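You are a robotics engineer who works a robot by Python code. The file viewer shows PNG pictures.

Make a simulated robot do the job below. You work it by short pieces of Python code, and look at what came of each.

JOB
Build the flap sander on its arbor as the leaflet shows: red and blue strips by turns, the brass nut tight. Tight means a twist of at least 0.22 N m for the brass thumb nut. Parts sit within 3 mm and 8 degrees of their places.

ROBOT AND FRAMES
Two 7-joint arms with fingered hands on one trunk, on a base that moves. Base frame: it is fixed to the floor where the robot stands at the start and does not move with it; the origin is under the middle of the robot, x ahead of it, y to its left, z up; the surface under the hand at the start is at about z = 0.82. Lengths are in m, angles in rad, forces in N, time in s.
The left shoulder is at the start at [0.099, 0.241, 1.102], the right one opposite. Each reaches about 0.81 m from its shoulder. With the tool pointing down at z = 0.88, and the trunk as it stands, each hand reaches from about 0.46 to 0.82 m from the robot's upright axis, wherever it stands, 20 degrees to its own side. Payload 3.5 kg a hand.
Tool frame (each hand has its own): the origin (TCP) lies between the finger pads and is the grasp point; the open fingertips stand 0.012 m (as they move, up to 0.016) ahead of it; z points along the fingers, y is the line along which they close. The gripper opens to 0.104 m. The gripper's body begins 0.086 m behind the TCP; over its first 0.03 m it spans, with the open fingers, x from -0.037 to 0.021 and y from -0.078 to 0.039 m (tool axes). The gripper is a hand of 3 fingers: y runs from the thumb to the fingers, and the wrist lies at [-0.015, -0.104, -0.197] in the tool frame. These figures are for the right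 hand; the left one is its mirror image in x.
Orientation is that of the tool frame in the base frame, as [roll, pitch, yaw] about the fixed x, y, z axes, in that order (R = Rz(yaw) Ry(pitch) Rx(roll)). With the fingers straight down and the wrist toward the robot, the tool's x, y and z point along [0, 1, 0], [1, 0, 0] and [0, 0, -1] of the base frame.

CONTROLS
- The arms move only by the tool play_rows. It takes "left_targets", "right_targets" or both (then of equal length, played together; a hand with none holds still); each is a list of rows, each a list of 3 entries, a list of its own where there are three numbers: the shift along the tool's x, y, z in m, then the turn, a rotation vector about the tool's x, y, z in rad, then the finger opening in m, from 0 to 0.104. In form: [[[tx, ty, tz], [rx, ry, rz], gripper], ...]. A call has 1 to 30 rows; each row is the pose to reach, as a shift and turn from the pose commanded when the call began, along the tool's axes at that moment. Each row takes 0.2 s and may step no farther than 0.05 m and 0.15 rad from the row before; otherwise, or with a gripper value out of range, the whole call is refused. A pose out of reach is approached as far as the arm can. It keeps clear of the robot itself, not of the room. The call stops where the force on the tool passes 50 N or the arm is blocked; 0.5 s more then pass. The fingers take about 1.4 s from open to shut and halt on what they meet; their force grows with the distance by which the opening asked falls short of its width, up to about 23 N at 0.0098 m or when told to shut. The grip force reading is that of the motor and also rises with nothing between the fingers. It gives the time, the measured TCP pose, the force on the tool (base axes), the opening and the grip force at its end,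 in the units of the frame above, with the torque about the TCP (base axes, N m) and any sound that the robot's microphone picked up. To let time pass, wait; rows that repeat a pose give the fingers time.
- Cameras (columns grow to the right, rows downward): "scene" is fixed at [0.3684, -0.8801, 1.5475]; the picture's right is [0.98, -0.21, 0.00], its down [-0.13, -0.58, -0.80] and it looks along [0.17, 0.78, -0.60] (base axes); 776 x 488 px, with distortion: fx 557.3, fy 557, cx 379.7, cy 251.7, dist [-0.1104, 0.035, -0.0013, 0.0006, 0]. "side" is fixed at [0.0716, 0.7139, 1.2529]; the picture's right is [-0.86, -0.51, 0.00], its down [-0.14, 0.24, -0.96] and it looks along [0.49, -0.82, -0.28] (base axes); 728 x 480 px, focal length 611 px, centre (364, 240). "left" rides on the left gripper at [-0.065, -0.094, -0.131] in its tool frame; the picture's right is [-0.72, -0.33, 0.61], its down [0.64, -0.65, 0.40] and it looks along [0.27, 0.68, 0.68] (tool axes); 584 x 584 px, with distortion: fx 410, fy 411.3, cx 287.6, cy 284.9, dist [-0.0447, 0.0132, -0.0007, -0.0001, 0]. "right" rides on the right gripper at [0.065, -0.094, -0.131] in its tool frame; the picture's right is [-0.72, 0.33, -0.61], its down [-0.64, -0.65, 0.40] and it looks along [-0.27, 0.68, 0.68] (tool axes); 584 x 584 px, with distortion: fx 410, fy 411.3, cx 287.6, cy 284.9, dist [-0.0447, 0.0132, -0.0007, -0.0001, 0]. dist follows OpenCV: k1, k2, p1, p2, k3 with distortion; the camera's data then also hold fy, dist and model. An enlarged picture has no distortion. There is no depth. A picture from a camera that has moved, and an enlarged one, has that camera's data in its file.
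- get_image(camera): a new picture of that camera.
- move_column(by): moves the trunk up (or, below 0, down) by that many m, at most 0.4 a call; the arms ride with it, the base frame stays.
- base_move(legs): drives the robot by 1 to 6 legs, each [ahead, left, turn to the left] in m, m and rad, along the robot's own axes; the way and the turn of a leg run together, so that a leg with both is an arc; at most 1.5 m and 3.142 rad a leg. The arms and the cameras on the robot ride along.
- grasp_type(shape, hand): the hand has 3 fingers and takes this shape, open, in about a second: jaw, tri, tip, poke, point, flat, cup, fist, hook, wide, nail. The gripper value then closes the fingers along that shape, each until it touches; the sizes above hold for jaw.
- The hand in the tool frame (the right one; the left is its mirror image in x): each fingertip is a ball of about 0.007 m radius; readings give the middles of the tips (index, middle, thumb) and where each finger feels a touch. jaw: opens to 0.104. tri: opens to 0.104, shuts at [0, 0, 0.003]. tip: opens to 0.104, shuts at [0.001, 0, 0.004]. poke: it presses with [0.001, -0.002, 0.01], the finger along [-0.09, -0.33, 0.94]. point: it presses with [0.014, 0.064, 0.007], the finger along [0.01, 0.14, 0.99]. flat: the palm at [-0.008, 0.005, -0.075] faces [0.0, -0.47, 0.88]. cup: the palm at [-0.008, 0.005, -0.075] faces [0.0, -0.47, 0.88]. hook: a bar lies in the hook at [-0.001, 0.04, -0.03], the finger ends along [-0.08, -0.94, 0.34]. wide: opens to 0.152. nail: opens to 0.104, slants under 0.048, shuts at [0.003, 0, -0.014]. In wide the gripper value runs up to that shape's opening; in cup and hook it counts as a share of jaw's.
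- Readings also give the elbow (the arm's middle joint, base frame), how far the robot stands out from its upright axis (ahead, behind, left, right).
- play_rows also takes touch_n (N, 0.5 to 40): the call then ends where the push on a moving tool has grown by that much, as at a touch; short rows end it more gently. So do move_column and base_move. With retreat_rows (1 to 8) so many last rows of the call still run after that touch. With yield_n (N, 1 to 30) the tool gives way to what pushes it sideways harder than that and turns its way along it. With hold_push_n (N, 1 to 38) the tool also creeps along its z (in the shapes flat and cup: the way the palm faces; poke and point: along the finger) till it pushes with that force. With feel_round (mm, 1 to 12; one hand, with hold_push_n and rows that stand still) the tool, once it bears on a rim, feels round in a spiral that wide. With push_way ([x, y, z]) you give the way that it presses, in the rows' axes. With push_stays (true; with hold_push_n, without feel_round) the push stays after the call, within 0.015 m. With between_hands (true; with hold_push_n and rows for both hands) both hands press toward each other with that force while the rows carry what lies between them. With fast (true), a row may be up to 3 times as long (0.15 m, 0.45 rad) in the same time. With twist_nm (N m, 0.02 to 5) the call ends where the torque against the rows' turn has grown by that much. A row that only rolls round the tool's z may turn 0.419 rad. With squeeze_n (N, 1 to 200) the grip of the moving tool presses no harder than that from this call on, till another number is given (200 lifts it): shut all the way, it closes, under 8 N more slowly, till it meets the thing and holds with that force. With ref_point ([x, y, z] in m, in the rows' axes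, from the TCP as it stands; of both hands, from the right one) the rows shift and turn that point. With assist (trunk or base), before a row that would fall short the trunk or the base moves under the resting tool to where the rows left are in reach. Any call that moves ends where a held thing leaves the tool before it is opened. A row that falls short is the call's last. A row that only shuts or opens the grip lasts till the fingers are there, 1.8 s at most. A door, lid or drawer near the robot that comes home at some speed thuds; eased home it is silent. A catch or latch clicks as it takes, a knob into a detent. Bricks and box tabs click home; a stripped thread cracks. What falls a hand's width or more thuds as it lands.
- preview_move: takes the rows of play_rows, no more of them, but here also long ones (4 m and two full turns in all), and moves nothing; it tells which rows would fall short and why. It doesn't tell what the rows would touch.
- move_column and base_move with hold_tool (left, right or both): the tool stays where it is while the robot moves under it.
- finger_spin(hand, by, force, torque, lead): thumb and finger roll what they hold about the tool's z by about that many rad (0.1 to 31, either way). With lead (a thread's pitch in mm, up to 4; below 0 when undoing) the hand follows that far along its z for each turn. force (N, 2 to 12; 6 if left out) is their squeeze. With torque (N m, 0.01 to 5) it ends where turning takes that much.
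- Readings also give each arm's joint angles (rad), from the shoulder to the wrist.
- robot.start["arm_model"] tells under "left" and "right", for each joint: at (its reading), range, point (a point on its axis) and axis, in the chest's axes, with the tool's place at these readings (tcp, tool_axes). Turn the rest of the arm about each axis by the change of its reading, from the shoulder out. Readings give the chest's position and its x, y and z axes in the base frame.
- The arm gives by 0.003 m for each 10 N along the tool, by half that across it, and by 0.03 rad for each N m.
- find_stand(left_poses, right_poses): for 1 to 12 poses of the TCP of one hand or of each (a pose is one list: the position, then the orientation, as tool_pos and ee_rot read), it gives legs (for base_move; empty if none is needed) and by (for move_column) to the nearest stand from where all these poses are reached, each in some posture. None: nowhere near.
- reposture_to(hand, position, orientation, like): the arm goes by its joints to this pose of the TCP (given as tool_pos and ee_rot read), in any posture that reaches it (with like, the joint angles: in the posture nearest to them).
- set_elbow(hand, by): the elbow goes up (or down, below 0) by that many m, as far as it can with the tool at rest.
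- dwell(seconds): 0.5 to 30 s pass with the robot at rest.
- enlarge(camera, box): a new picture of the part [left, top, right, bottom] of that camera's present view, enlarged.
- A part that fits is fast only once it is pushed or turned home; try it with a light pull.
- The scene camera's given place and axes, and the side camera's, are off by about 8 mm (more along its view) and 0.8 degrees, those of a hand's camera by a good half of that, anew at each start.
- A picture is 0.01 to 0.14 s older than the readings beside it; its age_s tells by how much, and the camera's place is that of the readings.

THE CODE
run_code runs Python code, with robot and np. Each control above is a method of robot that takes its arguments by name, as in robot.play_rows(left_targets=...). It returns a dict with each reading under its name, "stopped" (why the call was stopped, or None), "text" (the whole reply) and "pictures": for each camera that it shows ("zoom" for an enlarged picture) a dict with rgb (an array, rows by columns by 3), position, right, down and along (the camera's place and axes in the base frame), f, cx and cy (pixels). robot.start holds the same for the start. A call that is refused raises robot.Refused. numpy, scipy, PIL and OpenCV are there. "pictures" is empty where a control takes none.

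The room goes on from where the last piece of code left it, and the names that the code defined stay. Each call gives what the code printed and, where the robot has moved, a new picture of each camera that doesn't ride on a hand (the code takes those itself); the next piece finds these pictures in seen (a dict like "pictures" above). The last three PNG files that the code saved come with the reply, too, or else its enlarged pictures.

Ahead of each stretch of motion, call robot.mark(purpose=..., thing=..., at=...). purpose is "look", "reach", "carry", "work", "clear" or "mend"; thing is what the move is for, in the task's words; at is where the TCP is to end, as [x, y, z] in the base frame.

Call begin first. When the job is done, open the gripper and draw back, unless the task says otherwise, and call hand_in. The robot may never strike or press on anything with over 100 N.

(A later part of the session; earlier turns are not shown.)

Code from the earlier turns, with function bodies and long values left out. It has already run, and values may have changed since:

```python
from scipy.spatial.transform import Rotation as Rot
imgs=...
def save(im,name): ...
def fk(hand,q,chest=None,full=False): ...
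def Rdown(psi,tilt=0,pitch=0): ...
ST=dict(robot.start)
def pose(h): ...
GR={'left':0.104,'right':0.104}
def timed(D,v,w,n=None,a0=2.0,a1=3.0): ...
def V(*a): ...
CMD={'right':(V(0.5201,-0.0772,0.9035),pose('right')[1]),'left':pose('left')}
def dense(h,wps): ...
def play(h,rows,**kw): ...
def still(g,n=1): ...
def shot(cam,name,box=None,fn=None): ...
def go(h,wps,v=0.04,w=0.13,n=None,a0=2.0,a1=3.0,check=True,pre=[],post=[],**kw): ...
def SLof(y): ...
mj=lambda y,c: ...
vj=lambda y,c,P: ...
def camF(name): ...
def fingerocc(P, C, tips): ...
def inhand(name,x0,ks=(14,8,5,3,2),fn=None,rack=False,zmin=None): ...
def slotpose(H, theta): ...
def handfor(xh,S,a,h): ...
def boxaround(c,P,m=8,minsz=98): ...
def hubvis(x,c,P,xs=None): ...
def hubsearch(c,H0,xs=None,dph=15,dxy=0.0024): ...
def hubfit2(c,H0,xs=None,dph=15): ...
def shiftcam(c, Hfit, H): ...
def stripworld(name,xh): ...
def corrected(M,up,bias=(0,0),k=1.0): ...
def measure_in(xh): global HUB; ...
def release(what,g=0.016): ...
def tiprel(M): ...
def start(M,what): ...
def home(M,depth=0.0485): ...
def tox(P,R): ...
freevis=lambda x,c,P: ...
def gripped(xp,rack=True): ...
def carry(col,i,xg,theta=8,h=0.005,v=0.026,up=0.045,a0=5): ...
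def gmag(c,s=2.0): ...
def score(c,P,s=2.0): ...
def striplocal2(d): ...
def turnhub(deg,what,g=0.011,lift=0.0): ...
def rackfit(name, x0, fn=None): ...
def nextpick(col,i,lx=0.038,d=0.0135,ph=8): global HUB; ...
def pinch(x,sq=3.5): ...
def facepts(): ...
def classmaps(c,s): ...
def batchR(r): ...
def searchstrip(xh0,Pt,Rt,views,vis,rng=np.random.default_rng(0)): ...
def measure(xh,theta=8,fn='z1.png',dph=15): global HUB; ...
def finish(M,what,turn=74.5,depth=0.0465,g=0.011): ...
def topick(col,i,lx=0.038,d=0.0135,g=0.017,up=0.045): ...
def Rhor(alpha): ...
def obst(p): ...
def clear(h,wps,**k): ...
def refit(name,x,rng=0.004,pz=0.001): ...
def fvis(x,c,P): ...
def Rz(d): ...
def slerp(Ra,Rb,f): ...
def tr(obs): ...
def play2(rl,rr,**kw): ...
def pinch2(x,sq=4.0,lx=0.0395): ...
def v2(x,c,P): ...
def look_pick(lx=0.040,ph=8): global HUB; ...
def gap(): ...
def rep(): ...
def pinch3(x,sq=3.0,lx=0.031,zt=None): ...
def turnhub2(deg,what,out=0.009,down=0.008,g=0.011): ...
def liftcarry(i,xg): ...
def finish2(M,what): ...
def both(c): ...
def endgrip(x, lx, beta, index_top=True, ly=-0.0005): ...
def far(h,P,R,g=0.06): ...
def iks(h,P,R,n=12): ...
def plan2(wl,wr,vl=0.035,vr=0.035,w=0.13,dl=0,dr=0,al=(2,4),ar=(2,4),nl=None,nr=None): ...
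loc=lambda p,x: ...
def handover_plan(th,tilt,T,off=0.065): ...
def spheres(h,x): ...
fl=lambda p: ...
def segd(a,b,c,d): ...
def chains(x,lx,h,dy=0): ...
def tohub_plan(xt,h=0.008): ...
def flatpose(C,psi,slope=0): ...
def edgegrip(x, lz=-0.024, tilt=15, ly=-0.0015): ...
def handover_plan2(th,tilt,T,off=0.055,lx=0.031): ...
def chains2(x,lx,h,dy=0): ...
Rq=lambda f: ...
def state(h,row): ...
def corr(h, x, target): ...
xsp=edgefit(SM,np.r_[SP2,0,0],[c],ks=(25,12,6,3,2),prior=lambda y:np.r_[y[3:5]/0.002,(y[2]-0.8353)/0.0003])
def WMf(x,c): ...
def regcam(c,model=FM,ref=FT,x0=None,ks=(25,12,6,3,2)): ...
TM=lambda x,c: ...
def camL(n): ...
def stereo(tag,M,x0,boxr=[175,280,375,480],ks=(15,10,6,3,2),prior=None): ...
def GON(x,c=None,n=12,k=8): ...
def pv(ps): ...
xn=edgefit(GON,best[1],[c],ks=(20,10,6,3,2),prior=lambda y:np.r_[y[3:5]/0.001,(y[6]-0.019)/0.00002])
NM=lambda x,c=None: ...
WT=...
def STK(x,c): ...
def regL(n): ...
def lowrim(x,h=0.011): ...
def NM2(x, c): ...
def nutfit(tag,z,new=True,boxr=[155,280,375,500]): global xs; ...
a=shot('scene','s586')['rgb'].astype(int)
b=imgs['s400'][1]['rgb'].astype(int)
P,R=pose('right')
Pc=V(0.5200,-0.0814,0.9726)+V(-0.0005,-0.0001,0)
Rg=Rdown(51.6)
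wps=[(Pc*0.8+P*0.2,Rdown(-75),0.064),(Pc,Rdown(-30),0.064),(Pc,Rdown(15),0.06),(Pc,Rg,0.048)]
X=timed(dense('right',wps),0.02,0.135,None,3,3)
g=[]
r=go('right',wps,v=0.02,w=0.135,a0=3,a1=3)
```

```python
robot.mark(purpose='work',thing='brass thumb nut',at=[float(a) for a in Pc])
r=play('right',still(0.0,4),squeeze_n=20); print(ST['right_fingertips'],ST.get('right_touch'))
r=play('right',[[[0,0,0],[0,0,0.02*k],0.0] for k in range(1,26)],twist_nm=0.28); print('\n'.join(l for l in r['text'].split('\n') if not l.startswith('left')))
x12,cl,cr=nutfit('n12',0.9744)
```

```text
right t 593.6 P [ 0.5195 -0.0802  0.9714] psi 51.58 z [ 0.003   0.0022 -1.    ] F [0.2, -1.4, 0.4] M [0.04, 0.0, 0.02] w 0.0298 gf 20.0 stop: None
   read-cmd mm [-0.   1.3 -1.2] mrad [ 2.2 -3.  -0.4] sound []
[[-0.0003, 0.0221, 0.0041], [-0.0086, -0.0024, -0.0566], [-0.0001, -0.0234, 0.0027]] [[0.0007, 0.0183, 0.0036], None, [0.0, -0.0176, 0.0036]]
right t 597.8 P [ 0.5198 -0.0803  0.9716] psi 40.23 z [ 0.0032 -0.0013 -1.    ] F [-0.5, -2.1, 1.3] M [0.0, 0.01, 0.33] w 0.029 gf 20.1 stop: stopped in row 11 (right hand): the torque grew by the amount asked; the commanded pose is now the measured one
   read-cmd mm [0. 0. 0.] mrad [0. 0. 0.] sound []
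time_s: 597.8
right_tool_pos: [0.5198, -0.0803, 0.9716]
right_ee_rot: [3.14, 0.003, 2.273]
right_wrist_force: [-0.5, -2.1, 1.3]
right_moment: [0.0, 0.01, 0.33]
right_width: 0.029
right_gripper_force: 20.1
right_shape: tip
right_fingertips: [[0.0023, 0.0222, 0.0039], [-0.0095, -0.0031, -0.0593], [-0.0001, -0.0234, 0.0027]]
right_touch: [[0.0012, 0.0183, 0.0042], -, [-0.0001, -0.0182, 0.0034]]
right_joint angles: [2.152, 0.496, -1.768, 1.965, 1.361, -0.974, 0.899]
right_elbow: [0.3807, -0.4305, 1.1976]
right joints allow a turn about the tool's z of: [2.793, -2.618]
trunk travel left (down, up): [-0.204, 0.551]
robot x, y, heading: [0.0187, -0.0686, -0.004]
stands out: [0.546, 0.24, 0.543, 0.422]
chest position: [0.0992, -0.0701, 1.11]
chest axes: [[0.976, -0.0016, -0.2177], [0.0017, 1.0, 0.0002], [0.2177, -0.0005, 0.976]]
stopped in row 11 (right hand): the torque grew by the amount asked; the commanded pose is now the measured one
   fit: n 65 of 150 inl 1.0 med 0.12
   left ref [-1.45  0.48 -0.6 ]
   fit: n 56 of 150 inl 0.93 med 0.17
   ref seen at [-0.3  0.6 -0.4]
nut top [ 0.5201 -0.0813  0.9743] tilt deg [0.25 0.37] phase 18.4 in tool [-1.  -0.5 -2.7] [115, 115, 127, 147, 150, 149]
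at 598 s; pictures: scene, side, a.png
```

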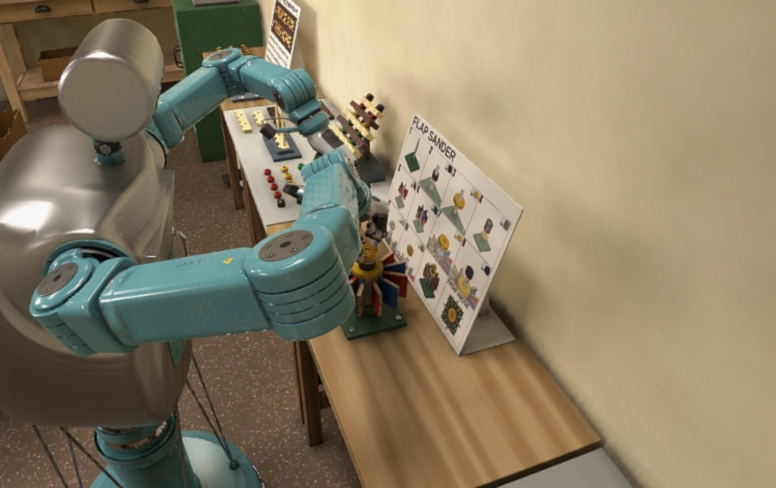

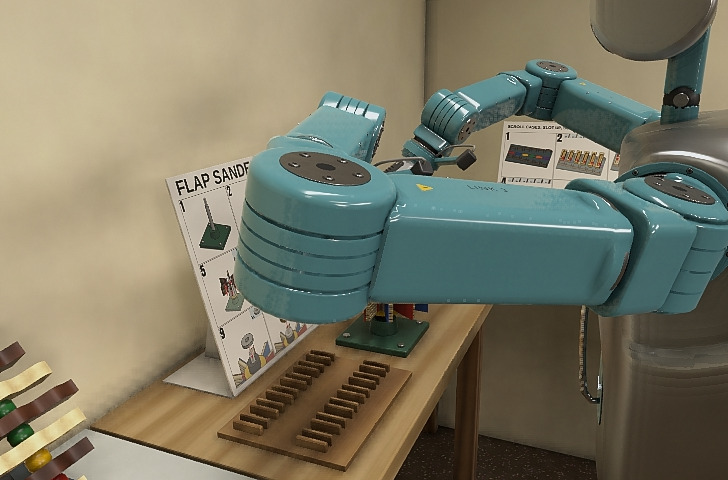

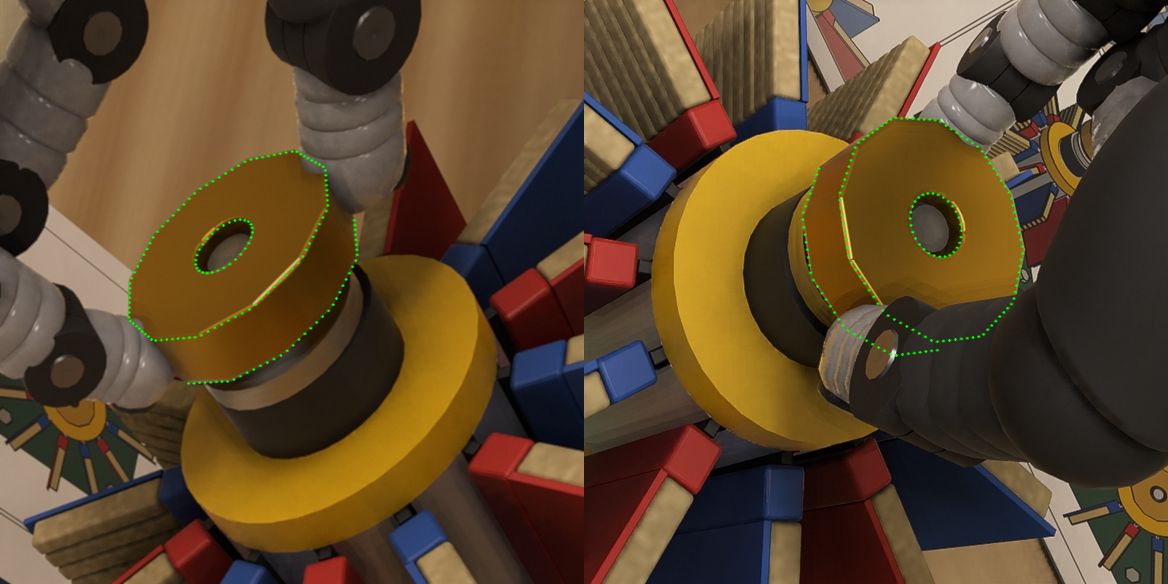

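```python
P0,R0=CMD['right']; GR['right']=0.056; Pe=V(0.505,-0.25,1.0)
wps=[(P0+V(0,0,0.052),R0,0.06),(V(0.512,-0.16,1.02),Rdown(40),0.07),(Pe,Rdown(40),0.07)]
clear('right',wps); X=timed(dense('right',wps),0.028,0.1,None,4,4); print(np.round(X[:6,:3],3),len(X))
robot.mark(purpose='clear',thing='brass thumb nut',at=[float(a) for a in Pe])
r=go('right',wps,v=0.028,w=0.1,a0=4,a1=4,pre=still(0.056,2))
shot('right','e1r'); shot('left','e1l'); save(np.hstack([imgs['e1l'][1]['rgb'],imgs['e1r'][1]['rgb']]),'a.png')
shot('scene','e1s',box=[305,235,435,345],fn='b.png')
shot('right','e1rz',box=[90,55,260,225]); shot('left','e1lz',box=[300,25,460,185]); save(np.hstack([imgs['e1lz'][1]['rgb'],imgs['e1rz'][1]['rgb']]),'c.png')
```

```text
clearance {'wheel': (np.float64(0.054), 'fingers'), 'arbor': (np.float64(0.025), 'fingers'), 'leaflet': (np.float64(0.11), 'fingers'), 'table': (np.float64(0.163), 'fingers')}
[[ 0.52  -0.08   0.975]
 [ 0.52  -0.081  0.984]
 [ 0.519 -0.085  1.   ]
 [ 0.518 -0.099  1.017]
 [ 0.516 -0.123  1.022]
 [ 0.513 -0.149  1.019]] 12
right t 602.0 P [ 0.5049 -0.2486  1.0005] psi 40.00 z [-0.0002  0.0011 -1.    ] F [-0.2, 0.8, 0.3] M [-0.01, -0.01, 0.0] w 0.0721 gf 0.0 stop: None
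   read-cmd mm [-0.1  1.4  0.5] mrad [1.1 0.2 0.1] sound []
at 602 s; pictures: scene, side, a.png, b.png, c.png
```

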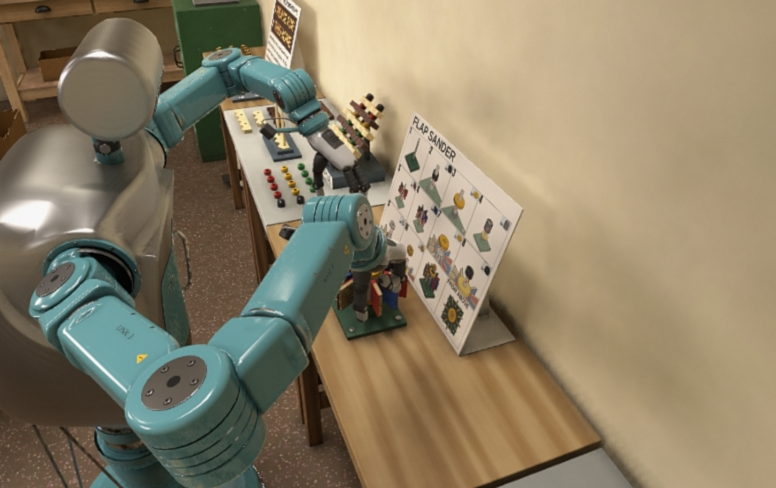

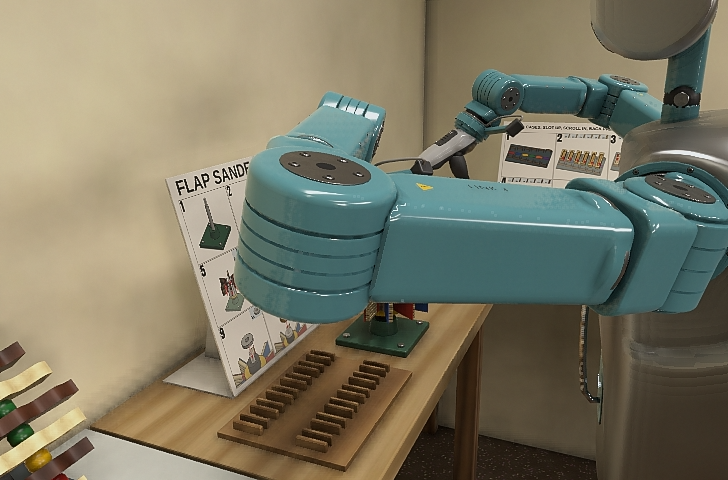

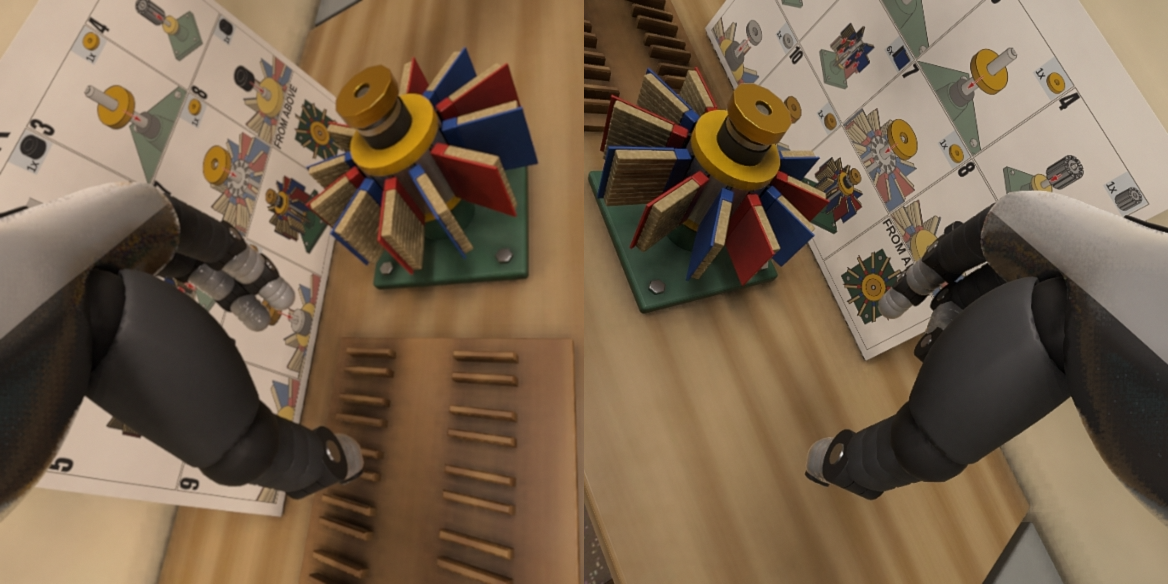

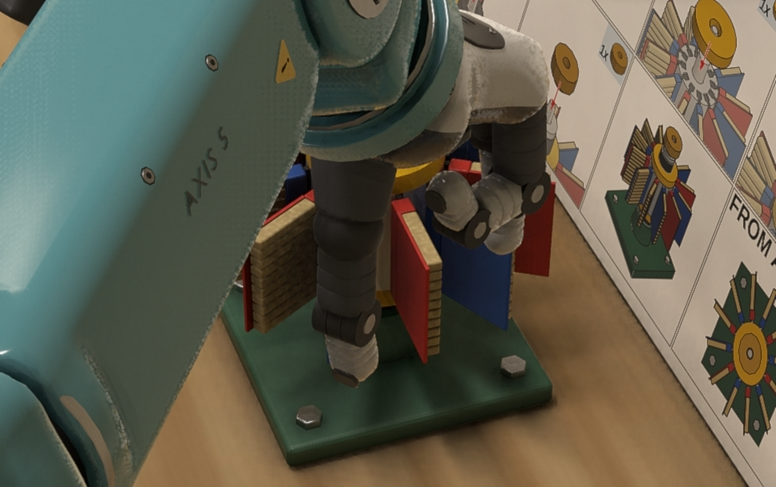

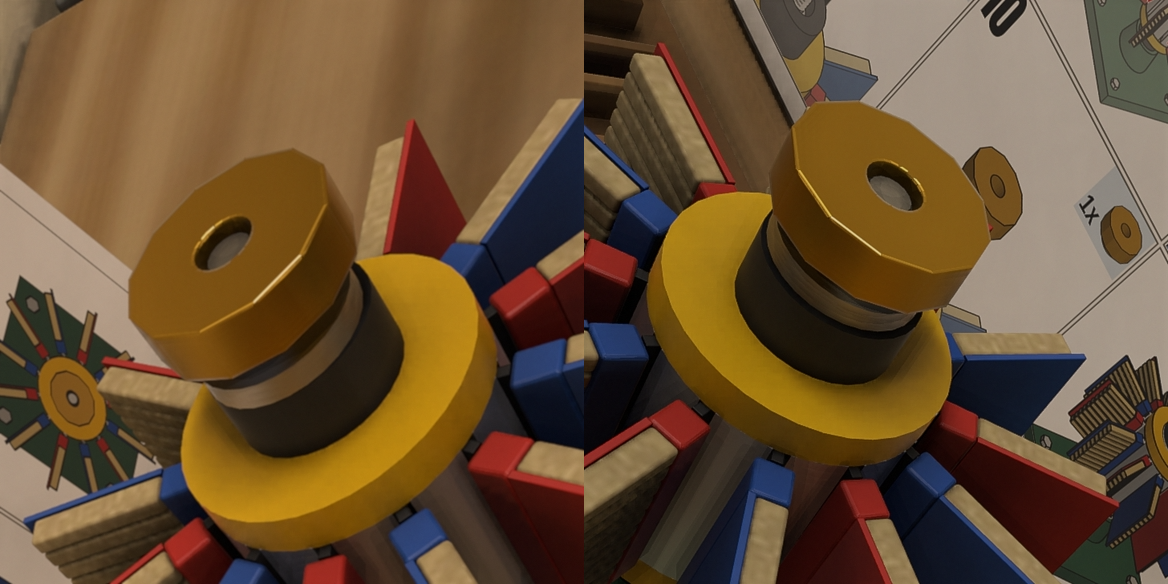

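```python
shot('right','e2rz',box=[135,100,205,170]); shot('left','e2lz',box=[345,85,415,155]); save(np.hstack([imgs['e2lz'][1]['rgb'],imgs['e2rz'][1]['rgb']]),'a.png')
x13,cl,cr=nutfit('e1',0.9744,new=False); import shutil; save(np.hstack([imgs['e2lz'][1]['rgb'],imgs['e2rz'][1]['rgb']]),'a.png')
a=imgs['p1l'][1]['rgb'][30:300,290:560]; b=imgs['e1l'][1]['rgb'][30:300,290:560]
save(np.hstack([a,b]).repeat(2,0).repeat(2,1),'b.png')
print('nut height on the table',xn[2]-(xsp[2]-0.014),'nut top over washer top',x13[2]-WT[2])
print(ST['left_width'],ST['right_width'],ST.get('right_touch'))
```

```text
fit: n 71 of 150 inl 0.99 med 0.15
   left ref [-1.3   0.7  -0.59]
   fit: n 73 of 150 inl 0.99 med 0.13
   ref seen at [-0.5  0.8 -0.9]
nut top [ 0.5201 -0.0813  0.9744] tilt deg [0.15 0.2 ] phase 19.4 in tool [118.4 119.1  26.3] [149, 113, 184, 178, 194, 193]
nut height on the table 0.016611819411116113 nut top over washer top 0.01658139811927939
0.066 0.0721 None
at 602 s; pictures: a.png, b.png
```

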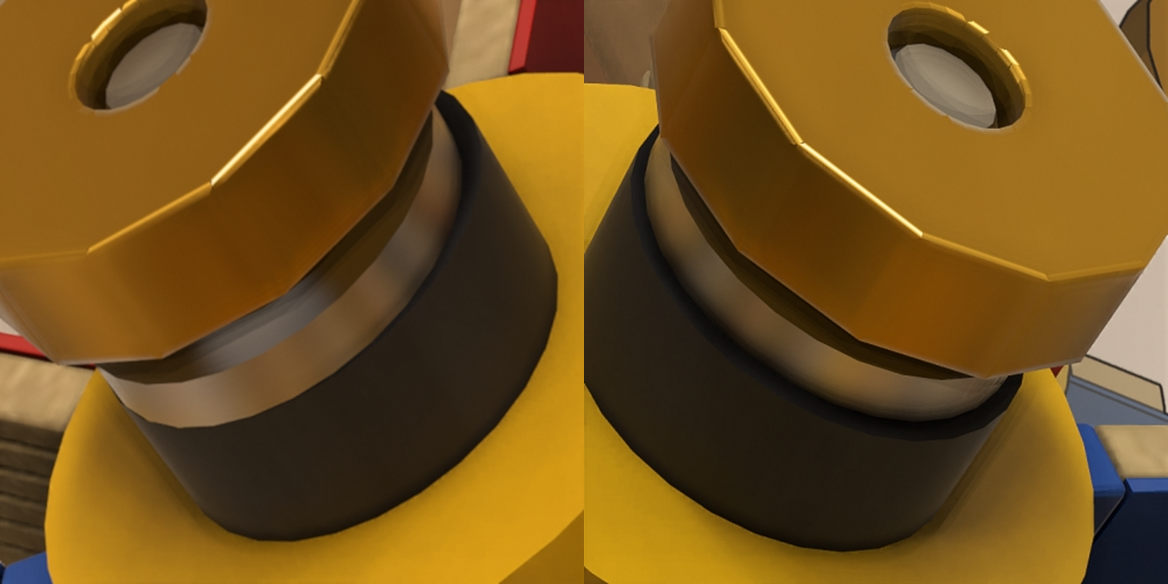

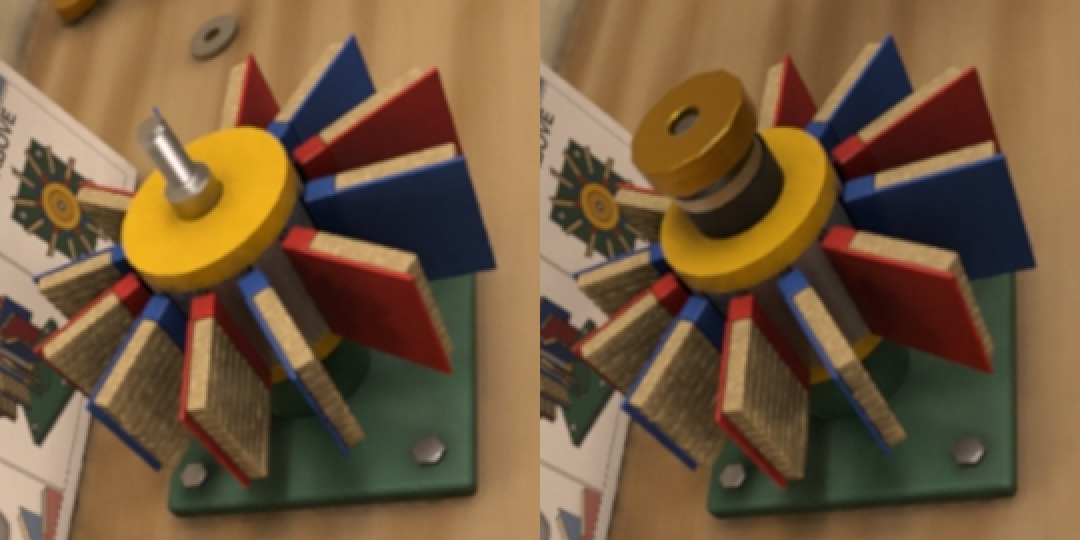

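Request:
hand_in()

```text
Handed in.
```

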